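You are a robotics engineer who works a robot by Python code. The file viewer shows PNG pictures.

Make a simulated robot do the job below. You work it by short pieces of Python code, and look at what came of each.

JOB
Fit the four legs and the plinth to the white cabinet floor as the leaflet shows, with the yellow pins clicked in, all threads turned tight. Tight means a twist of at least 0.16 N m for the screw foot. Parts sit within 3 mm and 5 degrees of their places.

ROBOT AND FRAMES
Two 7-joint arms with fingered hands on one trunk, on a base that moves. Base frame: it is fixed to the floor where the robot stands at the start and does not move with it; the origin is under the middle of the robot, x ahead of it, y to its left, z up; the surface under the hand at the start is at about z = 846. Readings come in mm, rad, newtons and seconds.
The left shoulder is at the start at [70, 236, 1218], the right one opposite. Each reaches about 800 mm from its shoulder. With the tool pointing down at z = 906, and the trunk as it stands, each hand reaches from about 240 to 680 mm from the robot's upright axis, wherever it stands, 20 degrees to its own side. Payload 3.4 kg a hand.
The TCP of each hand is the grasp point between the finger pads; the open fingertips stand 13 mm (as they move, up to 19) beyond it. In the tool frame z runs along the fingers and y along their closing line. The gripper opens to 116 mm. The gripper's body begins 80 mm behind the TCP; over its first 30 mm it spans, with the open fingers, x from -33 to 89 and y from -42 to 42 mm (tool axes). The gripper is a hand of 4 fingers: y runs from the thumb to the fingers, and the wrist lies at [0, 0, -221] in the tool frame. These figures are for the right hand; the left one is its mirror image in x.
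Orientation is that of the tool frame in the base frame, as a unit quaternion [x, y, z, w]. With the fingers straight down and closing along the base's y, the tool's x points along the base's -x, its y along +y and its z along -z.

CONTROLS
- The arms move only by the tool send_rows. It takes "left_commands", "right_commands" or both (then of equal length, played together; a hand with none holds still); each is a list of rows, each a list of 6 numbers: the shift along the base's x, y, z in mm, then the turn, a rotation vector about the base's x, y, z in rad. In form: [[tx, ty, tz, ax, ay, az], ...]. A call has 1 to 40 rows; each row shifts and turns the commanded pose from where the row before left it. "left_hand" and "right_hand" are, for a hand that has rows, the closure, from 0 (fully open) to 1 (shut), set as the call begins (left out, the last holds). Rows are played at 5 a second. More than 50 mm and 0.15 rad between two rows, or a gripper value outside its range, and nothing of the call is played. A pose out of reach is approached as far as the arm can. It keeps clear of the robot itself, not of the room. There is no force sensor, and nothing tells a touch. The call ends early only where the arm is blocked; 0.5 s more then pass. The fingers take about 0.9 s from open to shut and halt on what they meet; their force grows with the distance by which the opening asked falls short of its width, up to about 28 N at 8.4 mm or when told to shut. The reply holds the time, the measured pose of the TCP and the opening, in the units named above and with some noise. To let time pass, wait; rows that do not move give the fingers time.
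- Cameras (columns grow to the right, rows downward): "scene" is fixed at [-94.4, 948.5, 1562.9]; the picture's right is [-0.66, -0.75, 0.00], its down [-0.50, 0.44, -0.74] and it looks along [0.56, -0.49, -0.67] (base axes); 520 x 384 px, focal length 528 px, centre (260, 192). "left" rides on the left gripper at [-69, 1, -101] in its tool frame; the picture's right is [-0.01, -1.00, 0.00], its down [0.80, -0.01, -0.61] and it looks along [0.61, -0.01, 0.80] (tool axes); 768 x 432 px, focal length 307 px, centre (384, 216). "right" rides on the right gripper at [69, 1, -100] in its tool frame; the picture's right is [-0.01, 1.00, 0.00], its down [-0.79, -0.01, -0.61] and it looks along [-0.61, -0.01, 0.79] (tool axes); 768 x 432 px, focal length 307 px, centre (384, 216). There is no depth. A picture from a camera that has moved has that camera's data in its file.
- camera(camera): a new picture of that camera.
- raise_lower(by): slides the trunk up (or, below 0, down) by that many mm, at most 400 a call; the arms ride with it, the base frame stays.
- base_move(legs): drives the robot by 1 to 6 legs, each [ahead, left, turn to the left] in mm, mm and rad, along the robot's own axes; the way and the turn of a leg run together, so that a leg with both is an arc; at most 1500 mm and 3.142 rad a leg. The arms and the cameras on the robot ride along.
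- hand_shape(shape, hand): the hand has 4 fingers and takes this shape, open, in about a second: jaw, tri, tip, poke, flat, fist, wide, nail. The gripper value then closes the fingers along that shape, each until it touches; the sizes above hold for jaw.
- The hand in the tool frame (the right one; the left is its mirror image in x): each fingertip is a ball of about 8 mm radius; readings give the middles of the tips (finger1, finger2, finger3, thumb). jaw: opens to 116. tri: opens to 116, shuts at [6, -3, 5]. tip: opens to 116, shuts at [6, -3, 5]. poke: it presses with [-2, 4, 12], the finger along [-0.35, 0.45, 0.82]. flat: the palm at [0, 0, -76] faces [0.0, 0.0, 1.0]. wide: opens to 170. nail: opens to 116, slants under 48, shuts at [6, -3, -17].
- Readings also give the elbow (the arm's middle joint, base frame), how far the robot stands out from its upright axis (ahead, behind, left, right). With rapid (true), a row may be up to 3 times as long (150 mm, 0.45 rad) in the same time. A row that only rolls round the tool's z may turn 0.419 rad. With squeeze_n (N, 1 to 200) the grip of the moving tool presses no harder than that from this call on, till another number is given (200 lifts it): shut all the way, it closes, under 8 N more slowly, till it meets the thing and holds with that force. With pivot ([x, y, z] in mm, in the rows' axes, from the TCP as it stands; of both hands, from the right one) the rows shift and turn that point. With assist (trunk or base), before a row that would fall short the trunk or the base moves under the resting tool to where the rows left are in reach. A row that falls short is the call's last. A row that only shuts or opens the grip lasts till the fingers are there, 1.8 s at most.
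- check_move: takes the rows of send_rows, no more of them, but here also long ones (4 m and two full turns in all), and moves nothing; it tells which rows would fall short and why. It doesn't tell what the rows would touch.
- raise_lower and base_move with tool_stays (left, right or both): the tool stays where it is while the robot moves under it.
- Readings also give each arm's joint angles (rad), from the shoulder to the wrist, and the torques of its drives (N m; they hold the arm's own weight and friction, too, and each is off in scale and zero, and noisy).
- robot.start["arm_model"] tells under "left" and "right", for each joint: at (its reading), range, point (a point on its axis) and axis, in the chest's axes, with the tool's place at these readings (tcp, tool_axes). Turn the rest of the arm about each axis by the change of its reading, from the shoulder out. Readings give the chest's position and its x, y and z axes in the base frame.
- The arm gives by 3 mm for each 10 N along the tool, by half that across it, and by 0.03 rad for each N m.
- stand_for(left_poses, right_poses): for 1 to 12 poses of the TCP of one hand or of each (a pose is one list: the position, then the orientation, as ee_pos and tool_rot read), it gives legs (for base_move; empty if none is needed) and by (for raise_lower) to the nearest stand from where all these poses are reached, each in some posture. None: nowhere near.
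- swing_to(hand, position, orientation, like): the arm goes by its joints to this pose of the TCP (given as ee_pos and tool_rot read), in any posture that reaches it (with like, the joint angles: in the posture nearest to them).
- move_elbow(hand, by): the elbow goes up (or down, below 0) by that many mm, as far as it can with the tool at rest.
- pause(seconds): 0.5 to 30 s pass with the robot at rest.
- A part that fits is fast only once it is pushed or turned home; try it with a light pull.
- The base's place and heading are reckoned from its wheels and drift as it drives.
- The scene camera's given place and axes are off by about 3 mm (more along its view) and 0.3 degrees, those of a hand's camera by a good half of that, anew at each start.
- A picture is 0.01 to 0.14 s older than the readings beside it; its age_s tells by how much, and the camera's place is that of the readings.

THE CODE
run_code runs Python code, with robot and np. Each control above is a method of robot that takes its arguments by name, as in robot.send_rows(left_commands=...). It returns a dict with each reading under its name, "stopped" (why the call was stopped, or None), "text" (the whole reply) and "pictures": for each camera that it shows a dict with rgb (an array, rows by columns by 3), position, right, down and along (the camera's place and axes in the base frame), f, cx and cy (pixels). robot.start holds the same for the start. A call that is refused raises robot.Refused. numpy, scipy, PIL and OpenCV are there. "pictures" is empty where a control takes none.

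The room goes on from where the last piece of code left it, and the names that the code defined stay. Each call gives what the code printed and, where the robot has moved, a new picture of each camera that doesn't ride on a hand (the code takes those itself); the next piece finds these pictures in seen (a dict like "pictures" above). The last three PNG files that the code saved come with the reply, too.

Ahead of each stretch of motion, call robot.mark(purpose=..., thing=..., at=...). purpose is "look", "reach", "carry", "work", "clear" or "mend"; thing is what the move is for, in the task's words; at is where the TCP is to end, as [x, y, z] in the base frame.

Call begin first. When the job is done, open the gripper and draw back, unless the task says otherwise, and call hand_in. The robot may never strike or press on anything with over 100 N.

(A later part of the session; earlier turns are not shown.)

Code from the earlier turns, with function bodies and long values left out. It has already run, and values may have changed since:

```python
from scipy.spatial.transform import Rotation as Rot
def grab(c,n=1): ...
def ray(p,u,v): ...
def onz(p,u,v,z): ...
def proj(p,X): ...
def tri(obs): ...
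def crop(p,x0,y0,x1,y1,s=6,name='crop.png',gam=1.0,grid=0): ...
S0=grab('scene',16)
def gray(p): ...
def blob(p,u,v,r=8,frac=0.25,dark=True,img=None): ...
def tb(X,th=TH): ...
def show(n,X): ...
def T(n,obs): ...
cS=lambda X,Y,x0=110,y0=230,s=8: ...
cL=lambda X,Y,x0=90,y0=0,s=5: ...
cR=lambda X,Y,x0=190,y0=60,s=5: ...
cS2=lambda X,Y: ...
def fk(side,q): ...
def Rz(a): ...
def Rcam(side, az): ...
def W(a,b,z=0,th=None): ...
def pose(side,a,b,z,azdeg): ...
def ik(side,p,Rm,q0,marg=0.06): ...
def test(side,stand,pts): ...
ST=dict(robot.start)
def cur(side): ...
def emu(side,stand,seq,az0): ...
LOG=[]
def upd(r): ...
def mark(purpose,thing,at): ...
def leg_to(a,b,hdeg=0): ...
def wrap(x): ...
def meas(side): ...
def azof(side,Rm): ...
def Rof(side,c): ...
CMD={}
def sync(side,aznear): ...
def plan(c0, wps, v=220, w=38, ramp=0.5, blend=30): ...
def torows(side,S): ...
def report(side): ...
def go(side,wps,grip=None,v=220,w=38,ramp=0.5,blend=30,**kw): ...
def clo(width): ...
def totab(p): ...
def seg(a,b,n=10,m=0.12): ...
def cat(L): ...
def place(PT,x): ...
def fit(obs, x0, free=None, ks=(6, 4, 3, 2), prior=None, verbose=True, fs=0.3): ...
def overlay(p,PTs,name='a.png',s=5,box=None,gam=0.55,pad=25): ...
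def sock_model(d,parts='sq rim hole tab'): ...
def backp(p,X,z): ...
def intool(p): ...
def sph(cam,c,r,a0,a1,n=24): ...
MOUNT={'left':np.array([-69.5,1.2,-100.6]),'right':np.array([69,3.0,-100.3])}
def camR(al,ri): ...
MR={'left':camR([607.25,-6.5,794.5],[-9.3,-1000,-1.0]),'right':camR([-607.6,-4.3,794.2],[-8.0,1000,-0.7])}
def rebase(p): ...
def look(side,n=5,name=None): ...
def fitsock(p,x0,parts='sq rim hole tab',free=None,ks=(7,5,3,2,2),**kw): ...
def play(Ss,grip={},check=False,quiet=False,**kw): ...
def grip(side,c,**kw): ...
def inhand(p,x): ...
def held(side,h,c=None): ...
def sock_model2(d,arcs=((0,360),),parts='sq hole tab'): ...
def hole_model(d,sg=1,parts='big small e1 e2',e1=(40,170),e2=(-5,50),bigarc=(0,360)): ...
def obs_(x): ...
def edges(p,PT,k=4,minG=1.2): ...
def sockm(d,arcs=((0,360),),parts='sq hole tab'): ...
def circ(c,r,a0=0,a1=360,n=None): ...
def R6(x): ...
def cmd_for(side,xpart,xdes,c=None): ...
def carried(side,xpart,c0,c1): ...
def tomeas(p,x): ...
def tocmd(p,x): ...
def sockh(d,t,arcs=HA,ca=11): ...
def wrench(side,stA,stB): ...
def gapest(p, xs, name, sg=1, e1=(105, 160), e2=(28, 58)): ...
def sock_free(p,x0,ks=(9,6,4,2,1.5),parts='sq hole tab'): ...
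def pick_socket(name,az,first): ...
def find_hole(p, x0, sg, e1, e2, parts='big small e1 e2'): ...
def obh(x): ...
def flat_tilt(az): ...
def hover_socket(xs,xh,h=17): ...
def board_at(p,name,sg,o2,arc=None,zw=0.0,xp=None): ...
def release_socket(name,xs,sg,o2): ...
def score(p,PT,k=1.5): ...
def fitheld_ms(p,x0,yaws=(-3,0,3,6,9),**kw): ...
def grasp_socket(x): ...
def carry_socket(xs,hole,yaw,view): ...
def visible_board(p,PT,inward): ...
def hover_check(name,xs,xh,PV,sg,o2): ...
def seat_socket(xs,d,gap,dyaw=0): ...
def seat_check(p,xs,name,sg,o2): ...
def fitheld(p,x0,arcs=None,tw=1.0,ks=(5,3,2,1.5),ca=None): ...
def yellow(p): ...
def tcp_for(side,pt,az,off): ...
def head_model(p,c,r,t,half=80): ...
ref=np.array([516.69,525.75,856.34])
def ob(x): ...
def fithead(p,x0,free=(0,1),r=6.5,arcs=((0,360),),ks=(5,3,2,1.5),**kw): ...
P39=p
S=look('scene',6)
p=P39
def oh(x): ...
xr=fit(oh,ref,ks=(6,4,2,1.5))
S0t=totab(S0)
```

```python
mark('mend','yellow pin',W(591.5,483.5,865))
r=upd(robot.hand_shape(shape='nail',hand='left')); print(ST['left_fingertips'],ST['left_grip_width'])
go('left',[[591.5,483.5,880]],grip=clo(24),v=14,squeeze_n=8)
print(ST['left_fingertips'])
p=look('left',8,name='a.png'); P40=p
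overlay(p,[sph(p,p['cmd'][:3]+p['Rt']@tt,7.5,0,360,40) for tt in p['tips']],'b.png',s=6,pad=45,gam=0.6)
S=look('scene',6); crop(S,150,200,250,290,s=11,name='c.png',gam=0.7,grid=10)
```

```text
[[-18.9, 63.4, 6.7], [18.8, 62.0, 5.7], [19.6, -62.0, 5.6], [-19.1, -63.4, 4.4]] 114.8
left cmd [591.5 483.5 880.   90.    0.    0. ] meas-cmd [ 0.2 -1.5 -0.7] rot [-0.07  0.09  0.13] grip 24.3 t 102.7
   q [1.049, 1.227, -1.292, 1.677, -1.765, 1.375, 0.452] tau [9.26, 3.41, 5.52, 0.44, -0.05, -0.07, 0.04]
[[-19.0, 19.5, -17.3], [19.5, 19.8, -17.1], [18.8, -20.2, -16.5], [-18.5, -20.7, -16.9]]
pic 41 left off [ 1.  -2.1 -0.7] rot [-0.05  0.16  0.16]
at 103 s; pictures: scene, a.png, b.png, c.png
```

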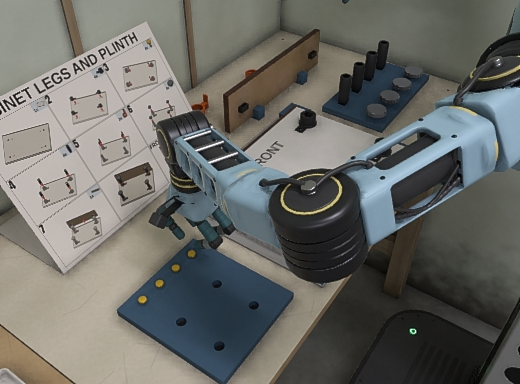

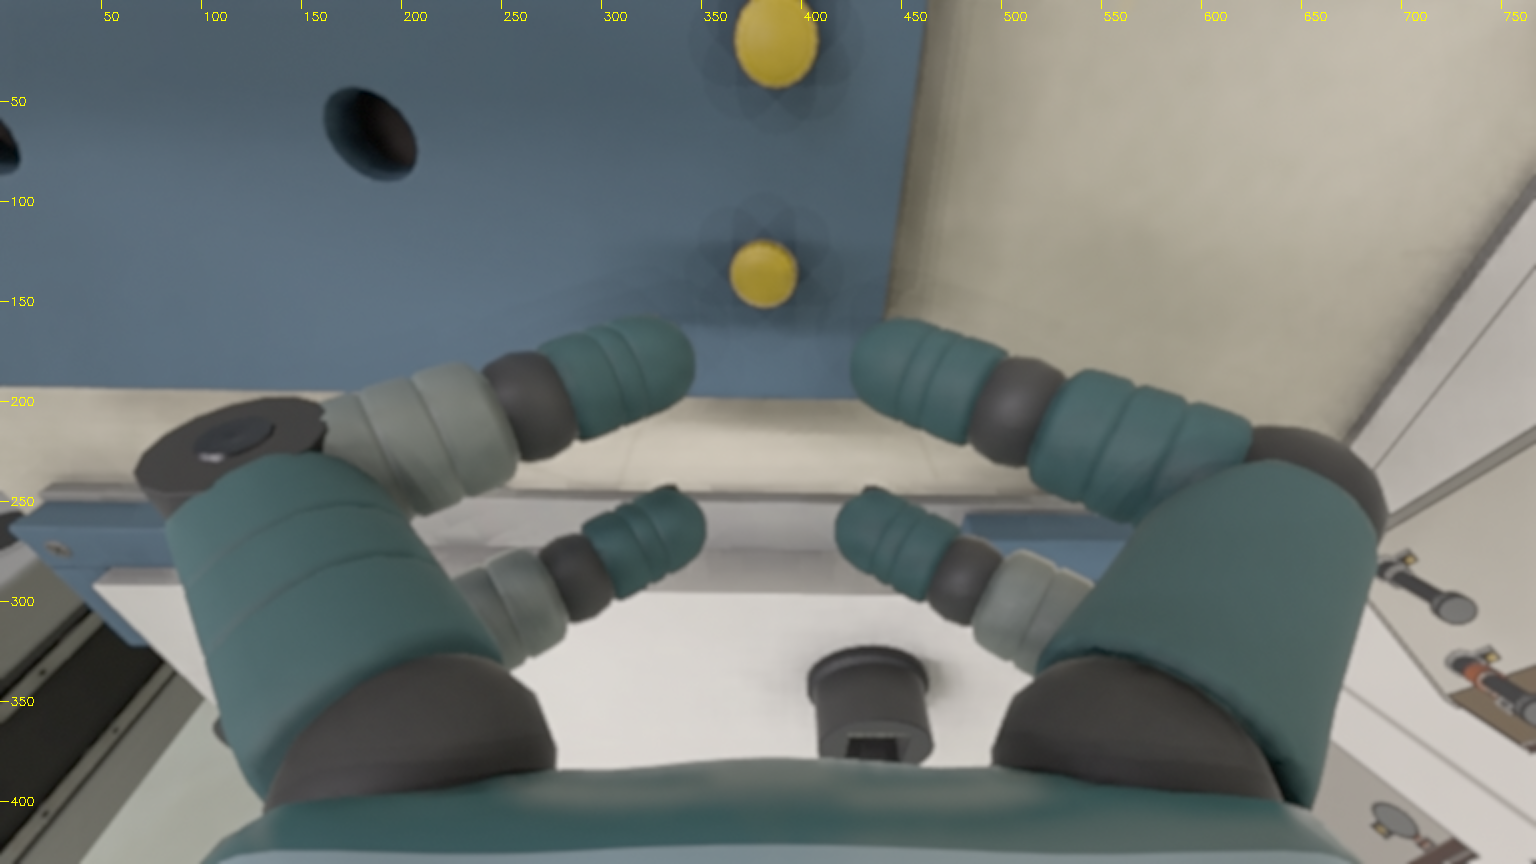

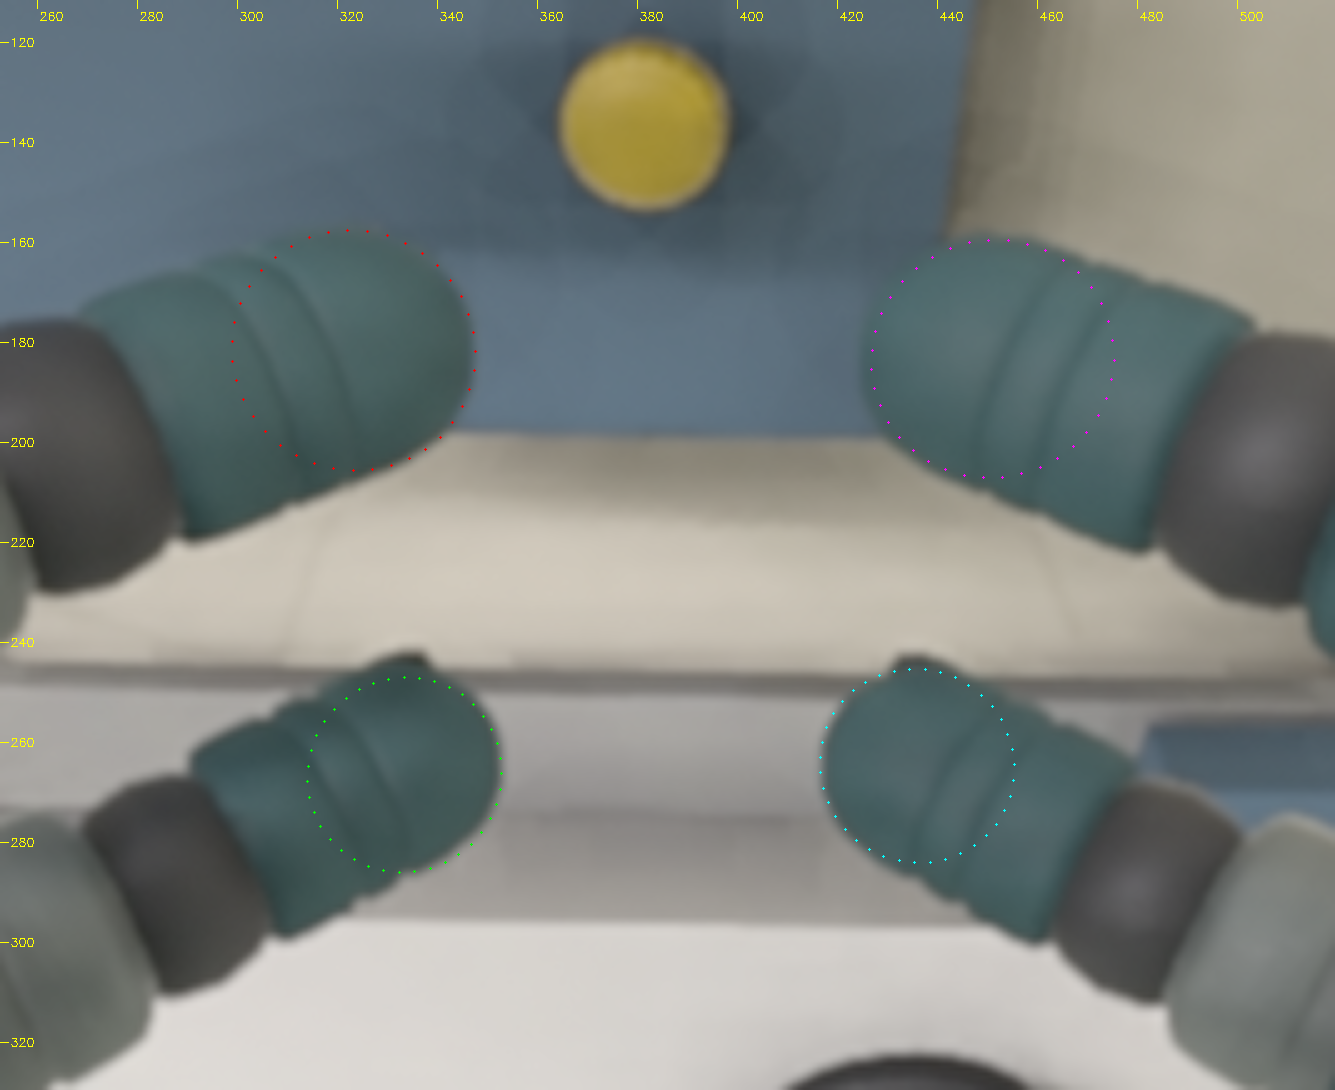

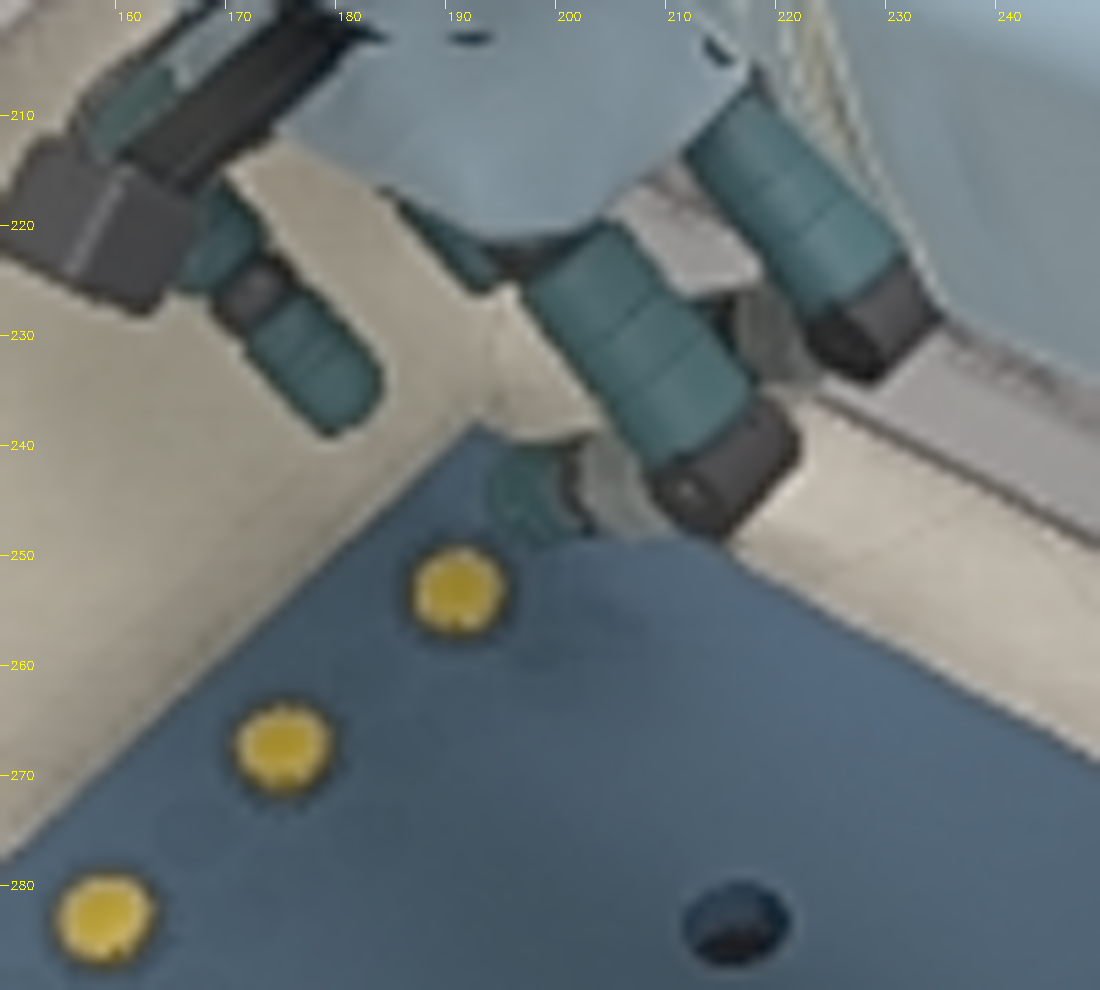

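```python
p=P40
def oh(x): return [(p,circ([x[0],x[1],x[2]],8.34))]
xr=fit(oh,ref,ks=(6,4,2,1.5))
xp=fithead(p,[590.5,502.5,xr[2]+6.7]); xq=fithead(p,xp,(0,1,2),ks=(2,1.5))
f0=LOG[-1]
go('left',[[xp[0]+0.3,xp[1]-18.8,853],dict(c=[xp[0]+0.3,xp[1]-18.8,849],v=8)],v=35,ramp=0.3,blend=2)
print(wrench('left',f0,LOG[-1]),ST['left_fingertips'])
p=look('left',8); P41=p
xr=fit(oh,ref,ks=(6,4,2,1.5))
xp=fithead(p,xp,(0,1,2))
overlay(p,[circ(xp,6.5)]+[sph(p,p['cmd'][:3]+p['Rt']@tt,7.5,0,360,40) for tt in p['tips']],'a.png',s=7,pad=25,gam=0.6)
```

```text
fit [515.9  526.05 855.16] n 60 med 0.093 in 1.0 sd [0.07 0.03 0.12]
fit [589.86 501.98 861.86] n 40 med 0.278 in 0.88 sd [0.07 0.08]
fit [589.86 502.01 861.91] n 40 med 0.281 in 0.88 sd [0.07 0.5  1.08]
left cmd [590.16 483.18 849.    90.     0.     0.  ] meas-cmd [ 0.2 -0.4 -0.7] rot [-0.07  0.09  0.13] grip 24.3 t 104.4
   q [1.0, 1.192, -1.314, 1.63, -1.794, 1.309, 0.447] tau [9.35, 3.55, 5.3, 0.52, -0.04, -0.07, 0.02]
[-0.111  0.016  0.032] [[-19.0, 19.5, -17.3], [19.5, 19.8, -17.1], [18.8, -20.2, -16.5], [-18.5, -20.7, -16.9]]
pic 43 left off [ 1.9 -1.5 -0.8] rot [-0.06  0.18  0.17]
fit [514.82 526.52 855.72] n 60 med 0.128 in 1.0 sd [0.09 0.03 0.11]
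fit [588.72 502.79 863.04] n 35 med 0.376 in 0.71 sd [0.1  0.58 1.  ]
at 104 s; pictures: scene, a.png
```

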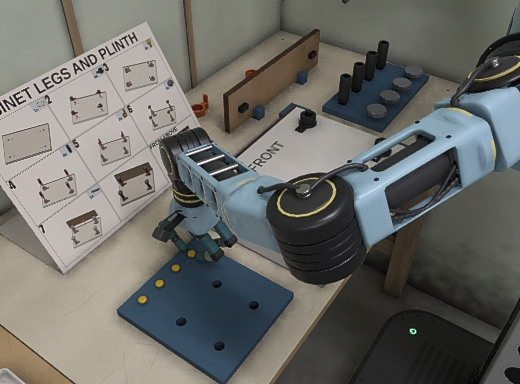

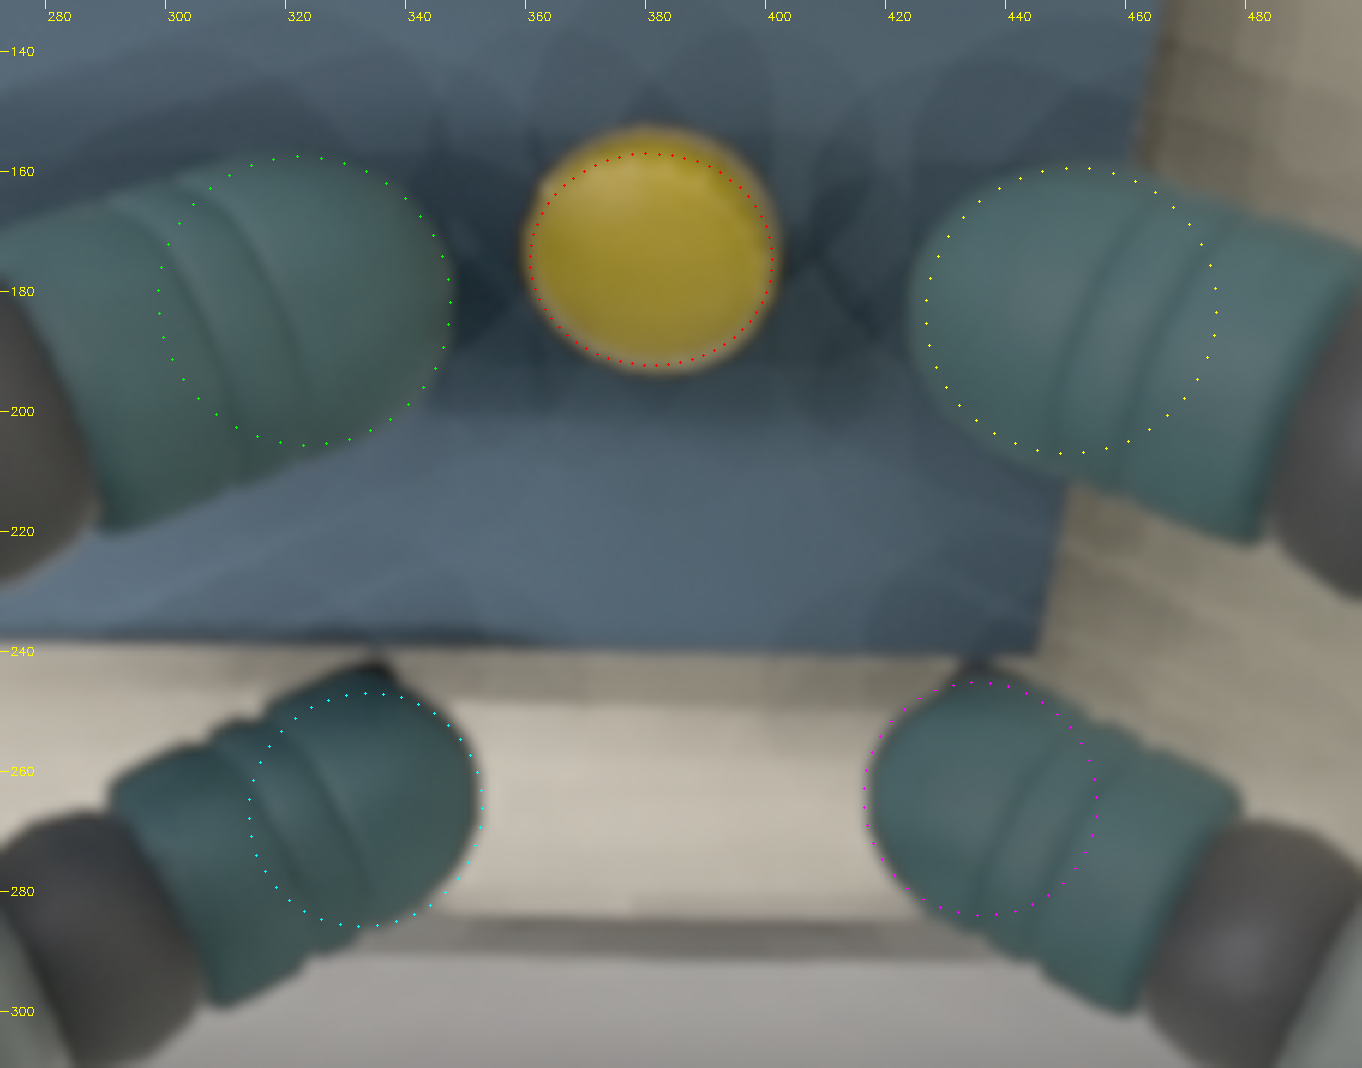

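```python
f0=LOG[-1]
go('left',[dict(c=CMD['left']+[-1.3,0.3,-0.5,0,0,0],r=0.3),CMD['left']+[-1.3,0.3,-3.2,0,0,0]],v=7,ramp=0.2)
print(wrench('left',f0,LOG[-1]),ST['left_fingertips'])
p=look('left',8); P42=p
xr=fit(oh,ref,ks=(6,4,2,1.5))
xp=fithead(p,np.r_[xp[:2],xr[2]+6.7])
overlay(p,[circ(xp,6.5)]+[sph(p,p['cmd'][:3]+p['Rt']@tt,7.5,0,360,40) for tt in p['tips']],'a.png',s=7,pad=25,gam=0.6)
```

```text
left cmd [588.86 483.48 845.8   90.     0.     0.  ] meas-cmd [0.9 0.3 1.8] rot [-0.07  0.09  0.13] grip 24.4 t 105.4
   q [0.995, 1.199, -1.314, 1.637, -1.796, 1.302, 0.449] tau [7.47, 3.97, 4.1, 1.13, 0.21, 0.05, 0.05]
[-1.5   -0.537 -2.624] [[-19.1, 18.8, -17.3], [19.5, 19.8, -17.1], [18.8, -20.2, -16.5], [-18.5, -20.7, -16.9]]
pic 44 left off [ 1.8 -1.5  2.1] rot [-0.09  0.13  0.19]
fit [515.58 526.07 853.2 ] n 60 med 0.126 in 1.0 sd [0.08 0.03 0.11]
fit [589.42 501.86 859.9 ] n 38 med 0.522 in 0.68 sd [0.15 0.14]
at 105 s; pictures: scene, a.png
```

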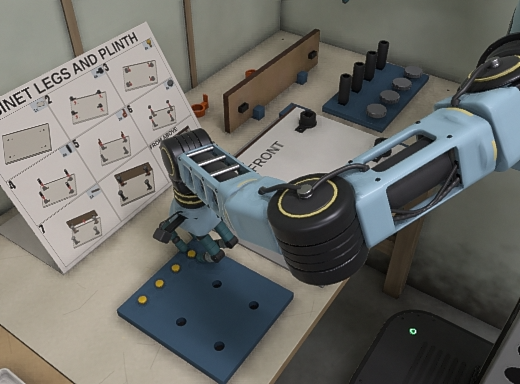

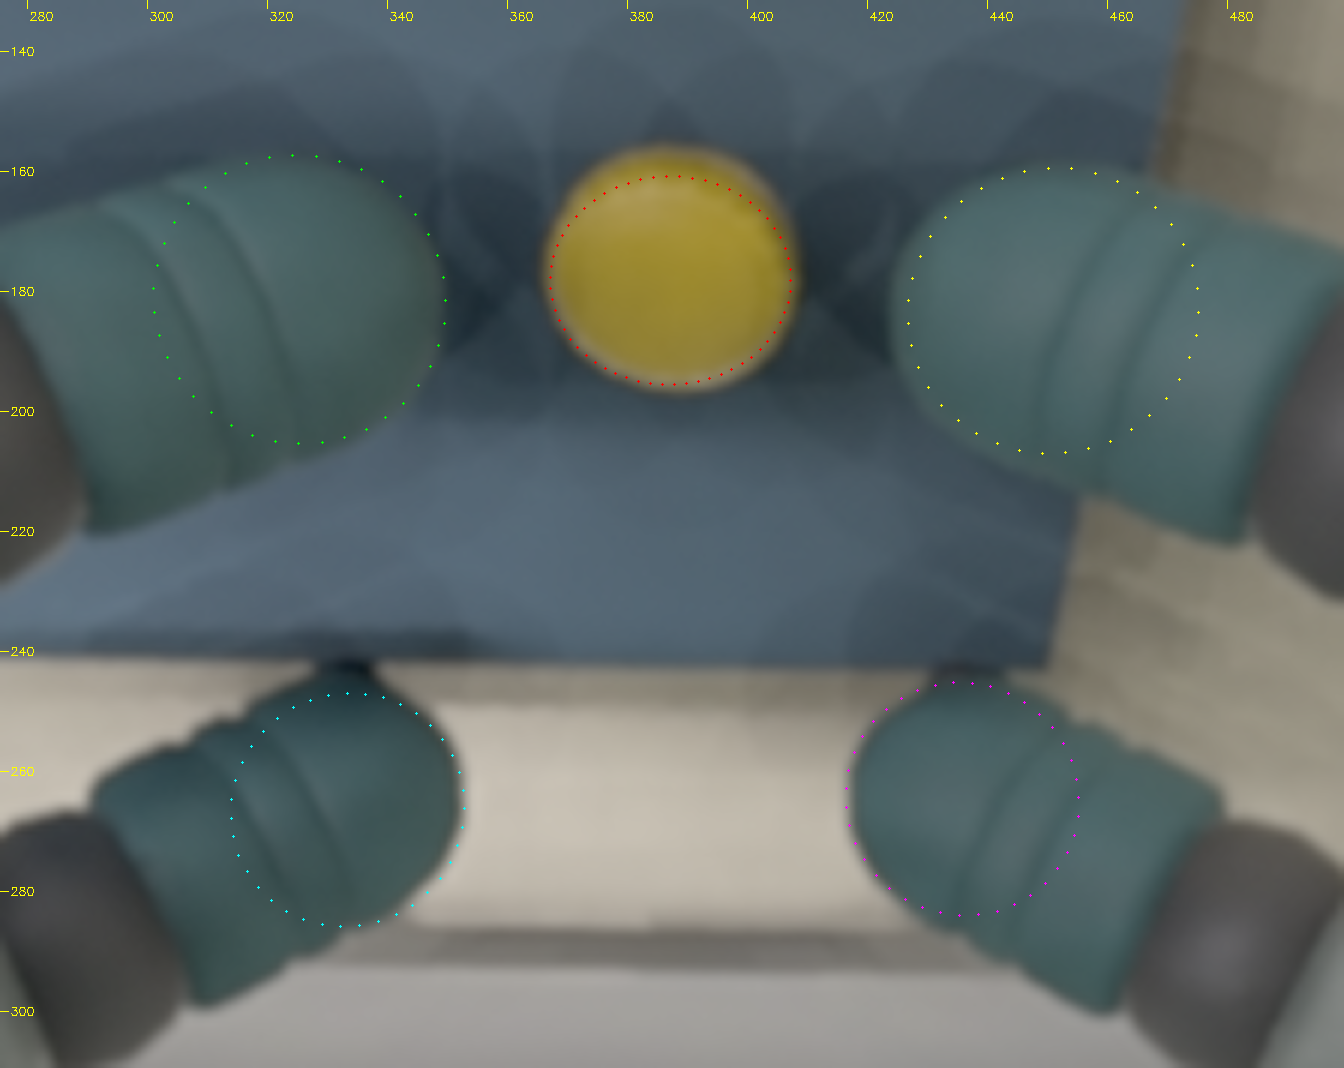

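```python
grip('left',1.0,squeeze_n=5); print(ST['left_fingertips'])
p=look('left',8); P43=p; crop(p,320,130,450,300,s=7,name='a.png',gam=0.6,grid=10)
```

```text
left cmd [588.86 483.48 845.8   90.     0.     0.  ] meas-cmd [ 1.4 -1.6 -0. ] rot [0.02 0.16 0.22] grip 10.0 t 106.3
   q [0.995, 1.199, -1.314, 1.639, -1.798, 1.302, 0.45] tau [8.34, 4.19, 4.58, 0.94, 0.0, -0.1, 0.06]
[[-19.3, 11.7, -18.8], [18.8, 9.8, -17.5], [18.9, -9.8, -18.1], [-18.9, -13.6, -18.6]]
pic 45 left off [ 1.5 -2.2  0.8] rot [-0.01  0.16  0.23]
at 106 s; pictures: scene, a.png
```

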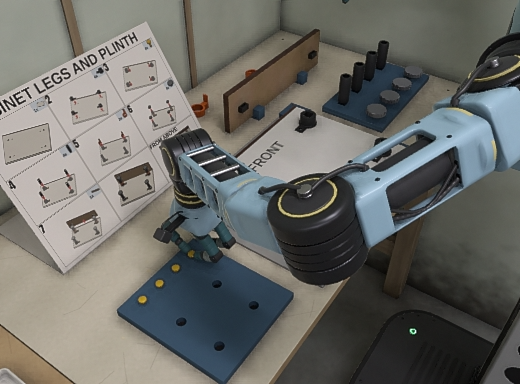

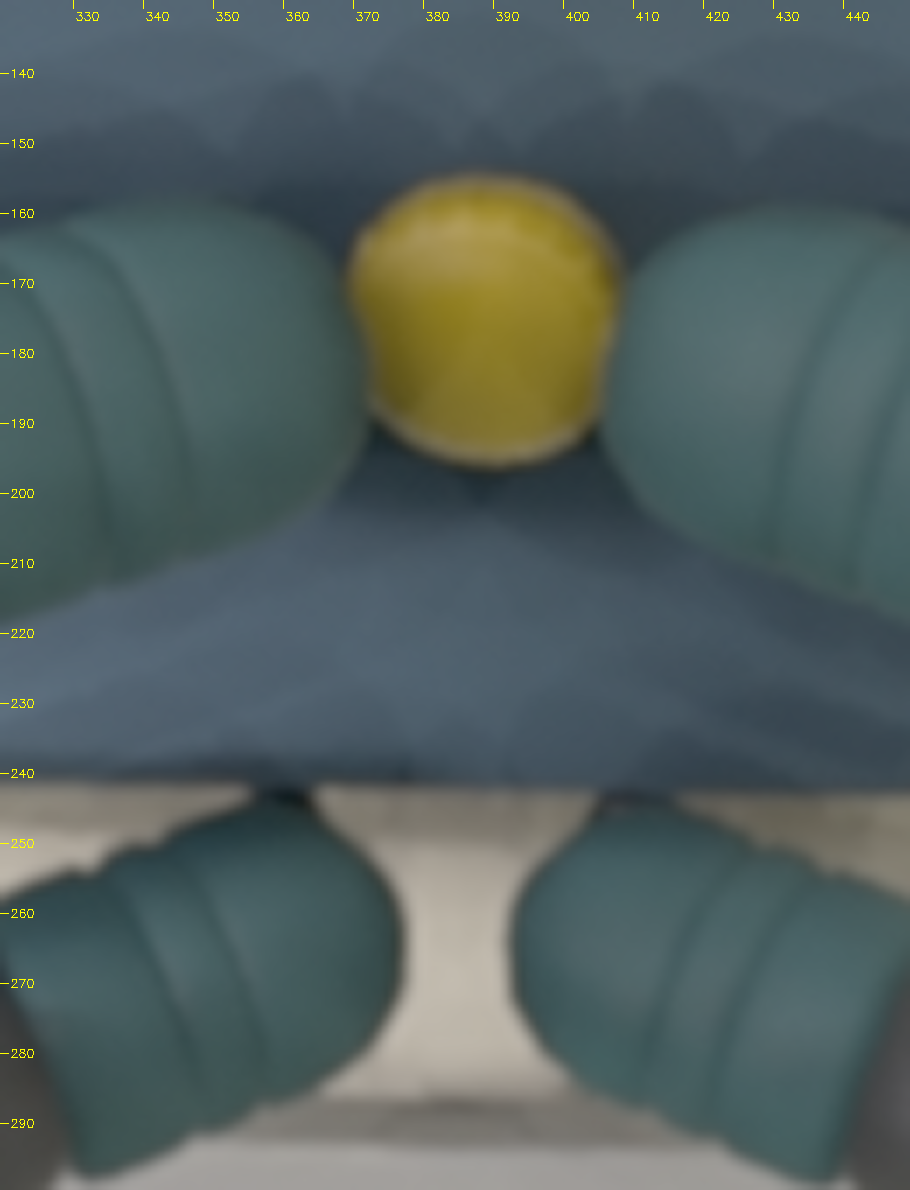

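```python
mark('carry','yellow pin',W(442,326,860))
go('left',[CMD['left']+[0,0,24,0,0,0]],v=40); print(ST['left_fingertips'])
p=look('left',8); crop(p,330,110,440,220,s=10,name='b.png',gam=0.6,grid=10); P44=p
S=look('scene',6); crop(S,150,200,240,290,s=10,name='a.png',gam=0.7,grid=10)
```

```text
left cmd [588.86 483.48 869.8   90.     0.     0.  ] meas-cmd [ 0.2 -0.4 -0.5] rot [-0.05  0.25  0.22] grip 4.6 t 108.2
   q [1.023, 1.223, -1.292, 1.674, -1.777, 1.353, 0.454] tau [10.18, 3.54, 5.57, 0.55, 0.0, 0.08, 0.01]
[[-19.7, 9.0, -18.2], [18.6, 5.5, -18.0], [18.8, -6.4, -18.3], [-18.8, -12.0, -19.6]]
pic 46 left off [ 0.9 -1.3 -0.9] rot [-0.06  0.24  0.25]
at 108 s; pictures: scene, b.png, a.png
```

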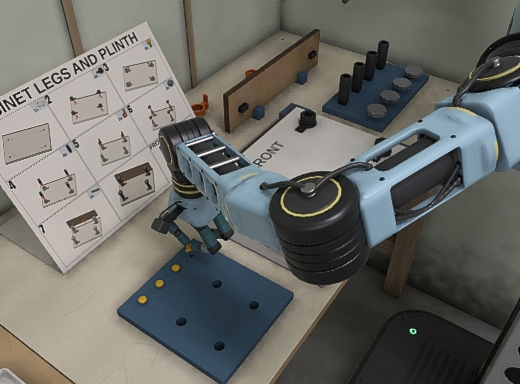

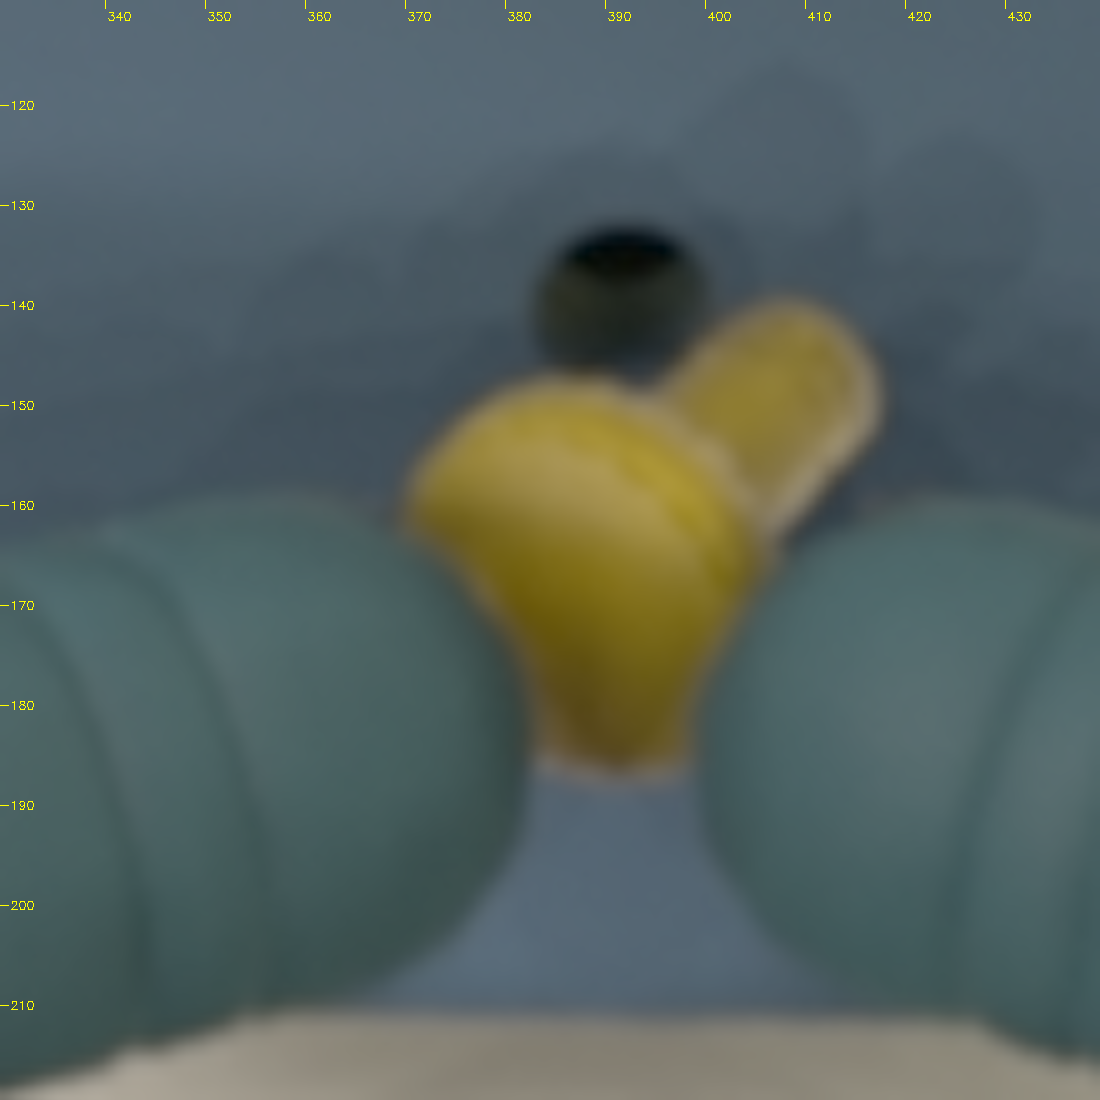

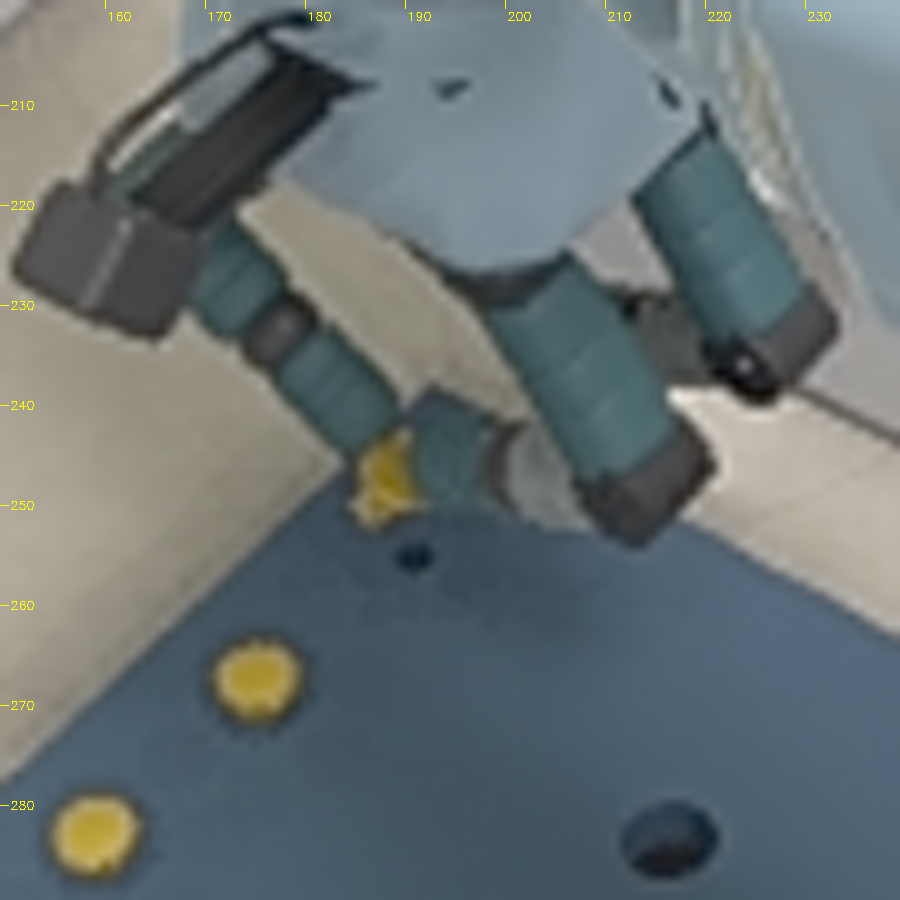

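```python
def pin_axis(x): return Rot.from_rotvec(np.radians([x[3],x[4],0])).as_matrix()@[0,0,-1.]
def circ3(c,ax,r,toward,a0,a1,n):
    e1=toward-ax*(ax@toward); e1/=np.linalg.norm(e1); e2=np.cross(ax,e1); t=np.radians(np.linspace(a0,a1,n))[:,None]
    return c+r*(np.cos(t)*e1+np.sin(t)*e2),-np.sin(t)*e1+np.cos(t)*e2
def cylsides(cam,c0,c1,r,n=10):
    ax=(c1-c0)/np.linalg.norm(c1-c0); v=cam-c0; v=v-ax*(ax@v); D=np.linalg.norm(v); e1=v/D; e2=np.cross(ax,e1)
    ca=r/D; sa=np.sqrt(1-ca*ca)
    return [seg(c0+r*(ca*e1+s*sa*e2),c1+r*(ca*e1+s*sa*e2),n,0) for s in (1,-1)]
def pin_model(p,x,D,near=(-75,30),far=(15,55),s0=11):
    rh,th,rs,L,re=D; ax=pin_axis(x); c=np.array(x[:3]); v=p['position']-c
    M=[circ3(c+ax*th,ax,rh,v,*near,20)]
    if far: M.append(circ3(c,ax,rh,-v,*far,8))
    M+=cylsides(p['position'],c+ax*s0,c+ax*(L-1),rs,8)+[circ3(c+ax*L,ax,re,v,-70,70,14)]
    return cat(M)
p=P44
c=onz(p,389,170,882.5); print(c)
PDm=[6.5,3,3,17,2.8]
x0=np.r_[c,0,-23]
overlay(p,[pin_model(p,x0,PDm),circ3(c,pin_axis(x0),6.5,np.array([1.,0,0]),0,360,40)],'a.png',s=12,pad=15,gam=0.6)
q=look('left',8); print(np.abs(q['f32'][130:200,360:430]-p['f32'][130:200,360:430]).max()); crop(q,355,125,435,205,s=12,name='b.png',gam=0.8,grid=10)
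```

```text
[589.945 504.371 882.5  ]
pic 48 left off [ 0.9 -1.3 -0.9] rot [-0.06  0.24  0.25]
5.125
at 108 s; pictures: a.png, b.png
```

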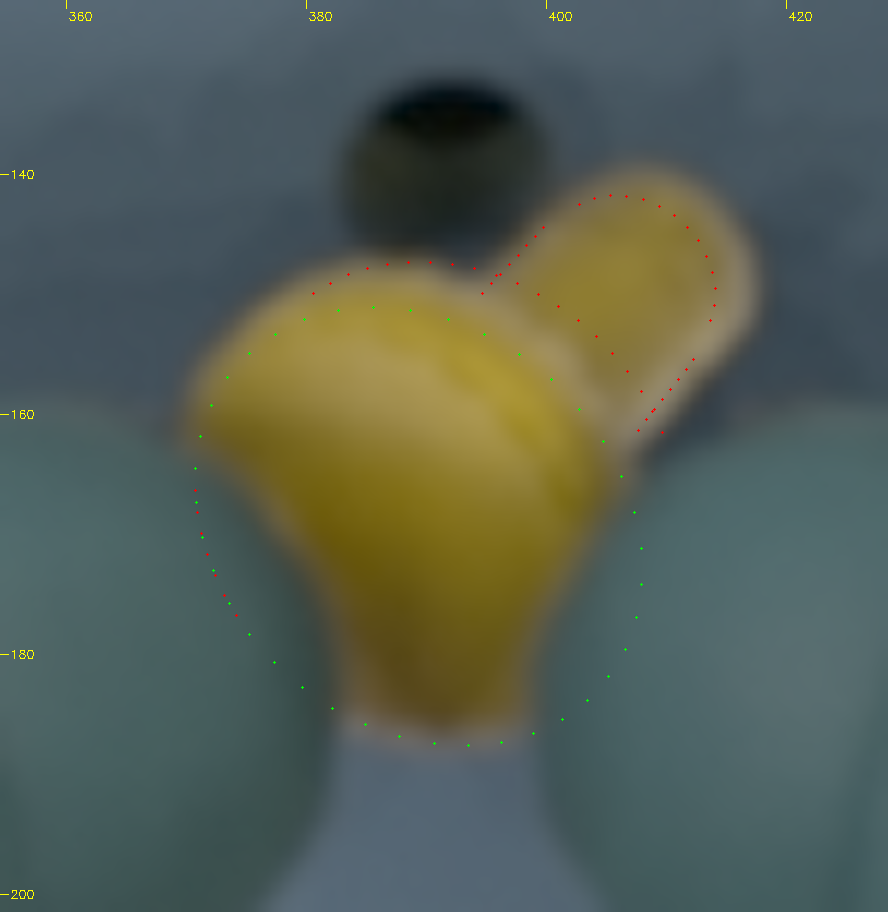

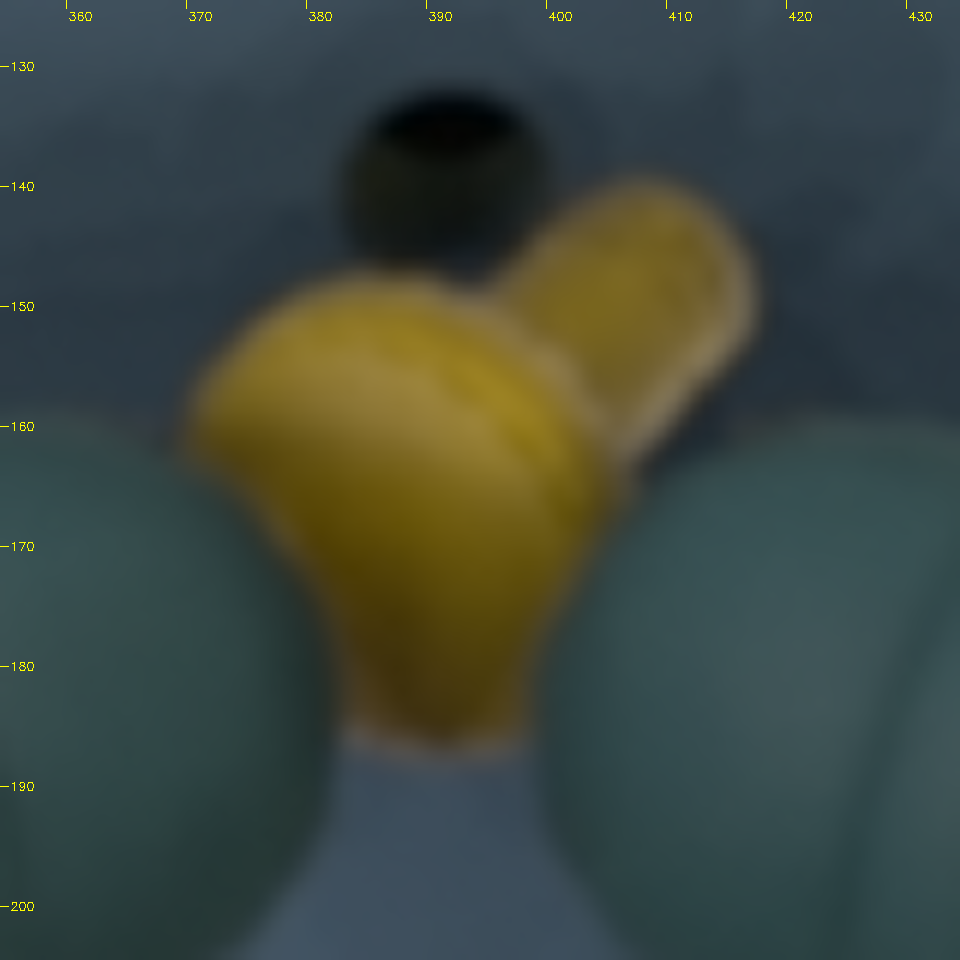

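```python
p=P44
xr=fit(oh,ref,ks=(6,4,2,1.5)); h0=onz(p,391.5,140.5,xr[2]); print(h0)
def ob(x): return [(p,cat([circ([x[0],x[1],xr[2]],x[2],-30,210,30),circ([x[0],x[1],xr[2]-x[3]],x[2],-135,-45,10)]))]
Xh=fit(ob,[h0[0],h0[1],3.4,12],ks=(3,2,1.5))
overlay(p,[ob(Xh)[0][1]],'b.png',s=14,pad=8,gam=0.6)
def pin_model(p,x,D,near=(-20,85),far=None,s0=11):
    rh,th,rs,L,re=D; ax=pin_axis(x); c=np.array(x[:3]); v=p['position']-c
    M=[circ3(c+ax*th,ax,rh,v,*near,20)]
    if far: M.append(circ3(c,ax,rh,-v,*far,8))
    M+=cylsides(p['position'],c+ax*s0,c+ax*(L-1),rs,8)+[circ3(c+ax*L,ax,re,v,-70,70,14)]
    return cat(M)
for near,far in [((-20,85),(15,60)),((-85,20),(-60,-15))]:
    M=pin_model(p,x0,PDm,near,far); print(np.round(proj(p,M[0][[0,19,20,27]])))
```

```text
fit [515.9  526.15 855.87] n 60 med 0.104 in 1.0 sd [0.08 0.03 0.12]
[591.264 502.803 855.872]
fit [591.37 502.81   3.71  10.81] n 39 med 0.085 in 0.97 sd [0.02 0.03 0.02 0.12]
[[398. 149.]
 [408. 178.]
 [375. 178.]
 [371. 165.]]
[[378. 152.]
 [408. 158.]
 [397. 187.]
 [383. 185.]]
at 108 s; pictures: b.png
```

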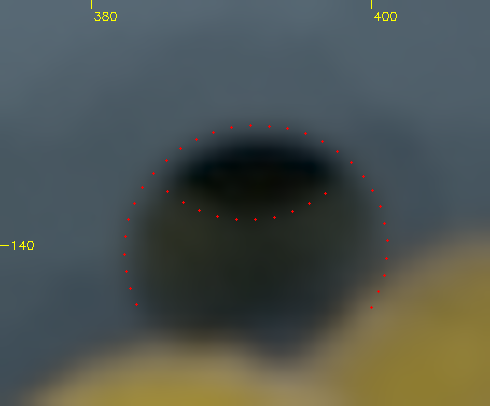

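```python
def fitpin(p,x0,D,near,far,s0=12,zw=1.0,ks=(4,3,2,1.5)):
    x0=np.array(x0,float)
    return fit(lambda x:[(p,pin_model(p,x,D,near,far,s0))],x0,ks=ks,prior=lambda x:np.array([zw*(x[2]-x0[2])]))
c=onz(p,388.5,170,883)
def ob(x): return [(p,pin_model(p,x[:5],[6.5,x[5],x[6],18,x[7]],(-100,25),(-52,-20),12))]
X=fit(ob,np.r_[c,0,-25,2.5,3,2.8],ks=(4,3,2,1.5),prior=lambda x:np.array([0.3*(x[2]-883)]))
ax=pin_axis(X); print('tip',X[:3]+18*ax,ax)
overlay(p,[ob(X)[0][1],circ3(X[:3],ax,6.5,np.array([1.,0,0]),0,360,40)],'a.png',s=14,pad=10,gam=0.6)
print(p['cmd'][:3]+(p['Rt']@p['tips'].T).T)
```

```text
fit [589.75 505.25 883.24  -1.88 -24.55   0.85   3.11   3.13] n 59 med 0.12 in 0.95 sd [0.08 0.27 0.44 0.58 0.55 0.25 0.02 0.12]
tip [597.222 504.676 866.879] [ 0.415 -0.032 -0.909]
[[579.849 503.163 888.016]
 [583.518 464.878 887.844]
 [595.42  464.731 888.093]
 [600.859 502.357 889.328]]
at 108 s; pictures: a.png
```

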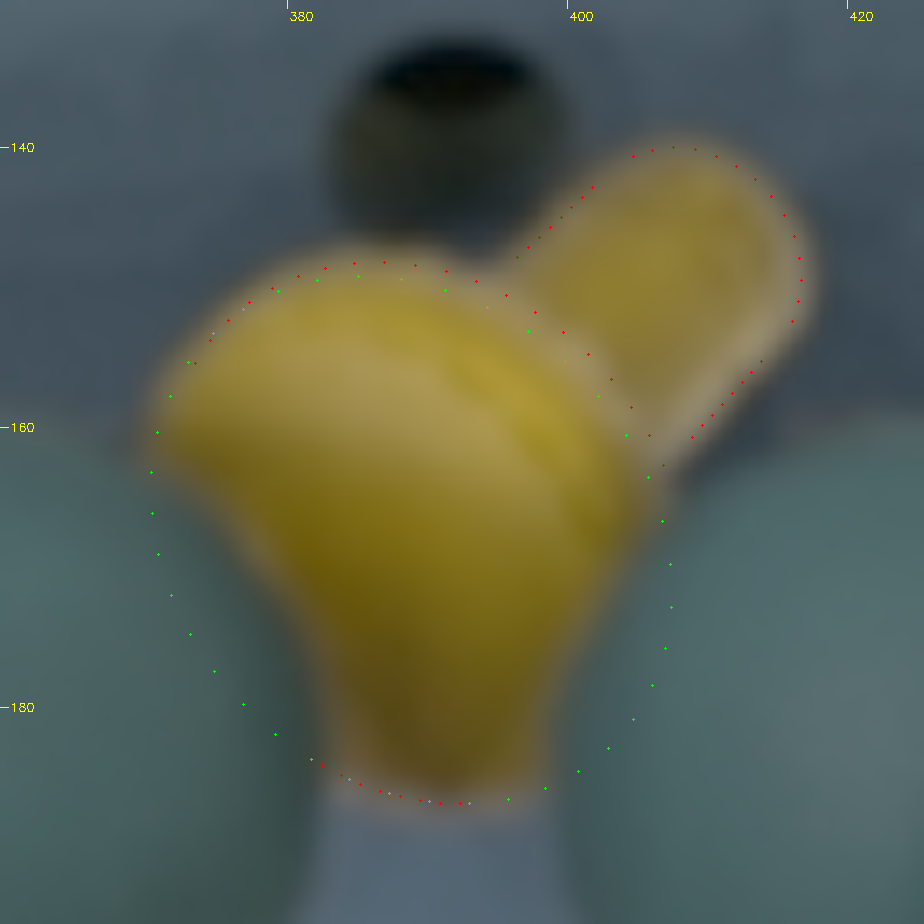

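```python
qt=dict(P40); qt['position']=MOUNT['left']; qt['right'],qt['down'],qt['along']=MR['left'].T
def onx(q,u,v,x): d=ray(q,u,v); return q['position']+d*(x-q['position'][0])/d[0]
for n,u,v,rp in [('tip',451,183,24),('dip',507,205,27),('mid',570,222,33),('pip',648,248,40),('f1 dip',265,202,27),('f1 mid',215,218,37),('f1 pip',125,245,45)]:
    X_=onx(qt,u,v,-19); dep=(X_-qt['position'])@qt['along']; print(n,np.round(X_,1),'r',round(rp*dep/307,1))
def ob(x): return [(p,cat([pin_model(p,x[:5],[6.5,3,3.05,18,x[5]],(-100,25),(-52,-20),12)]))]
X=fit(ob,np.r_[c,0,-25,3.0],ks=(4,3,2,1.5),prior=lambda x:np.array([0.3*(x[2]-883)]))
ax=pin_axis(X); print('tip',X[:3]+18*ax,ax)
overlay(p,[ob(X)[0][1],circ3(X[:3],ax,6.5,np.array([1.,0,0]),0,360,40)],'a.png',s=14,pad=10,gam=0.6)
```

```text
tip [-19.  -20.6 -17.4] r 7.6
dip [-19.  -34.6 -29.2] r 7.7
mid [-19.  -48.9 -36.8] r 8.8
pip [-19.  -62.9 -46.7] r 9.6
f1 dip [-19.   34.5 -28.6] r 7.7
f1 mid [-19.   45.4 -36.1] r 9.8
f1 pip [-19.   62.1 -46.8] r 10.7
fit [589.16 502.56 879.17   2.32 -28.9    3.04] n 58 med 0.163 in 0.86 sd [0.06 0.21 0.42 0.44 0.32 0.11]
tip [597.859 503.257 863.421] [ 0.483  0.039 -0.875]
at 108 s; pictures: a.png
```

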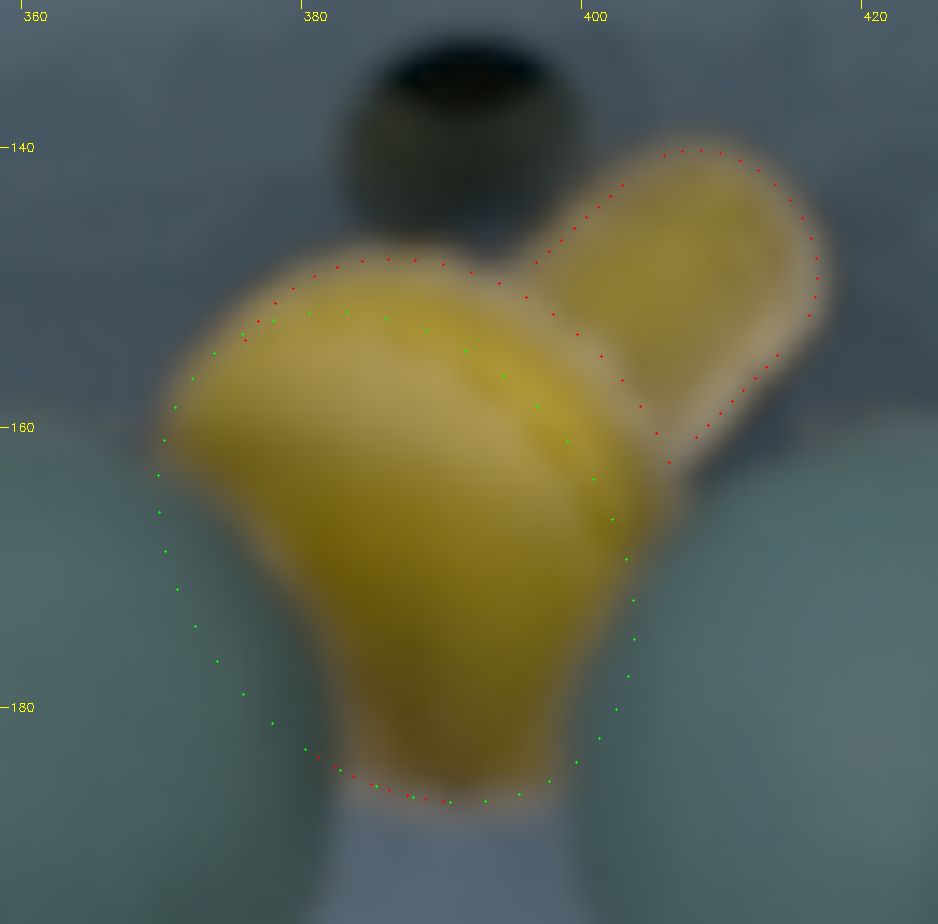

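```python
S=look('scene',24)
hb=blob(S,191,255.3,3,0.5); hole=np.array([591.37,502.81,855.87])
pb=blob(S,175.2,267.5,7,0.5,dark=False,img=yellow(S))
Sx=dict(S); e=np.array(hb[:2])-proj(S,hole); Sx['cx']+=e[0]; Sx['cy']+=e[1]; print(e,proj(Sx,[591.6,543,861.3])-pb[:2])
def full_pin(x,L=18):
    ax=pin_axis(x);c=np.array(x[:3]);e=np.array([0,1.,0])
    return cat([circ3(c,ax,6.5,e,0,360,30),circ3(c+3*ax,ax,6.5,e,0,360,30),circ3(c+L*ax,ax,3,e,0,360,16)])
overlay(Sx,[full_pin(X),full_pin([589.75,505.25,883.24,-1.88,-24.55])],'a.png',box=[174,234,204,262],s=36,gam=0.7)
crop(S,174,234,204,262,s=36,name='b.png',gam=0.7)
```

```text
[0.306 1.718] [0.21  0.102]
at 108 s; pictures: a.png, b.png
```

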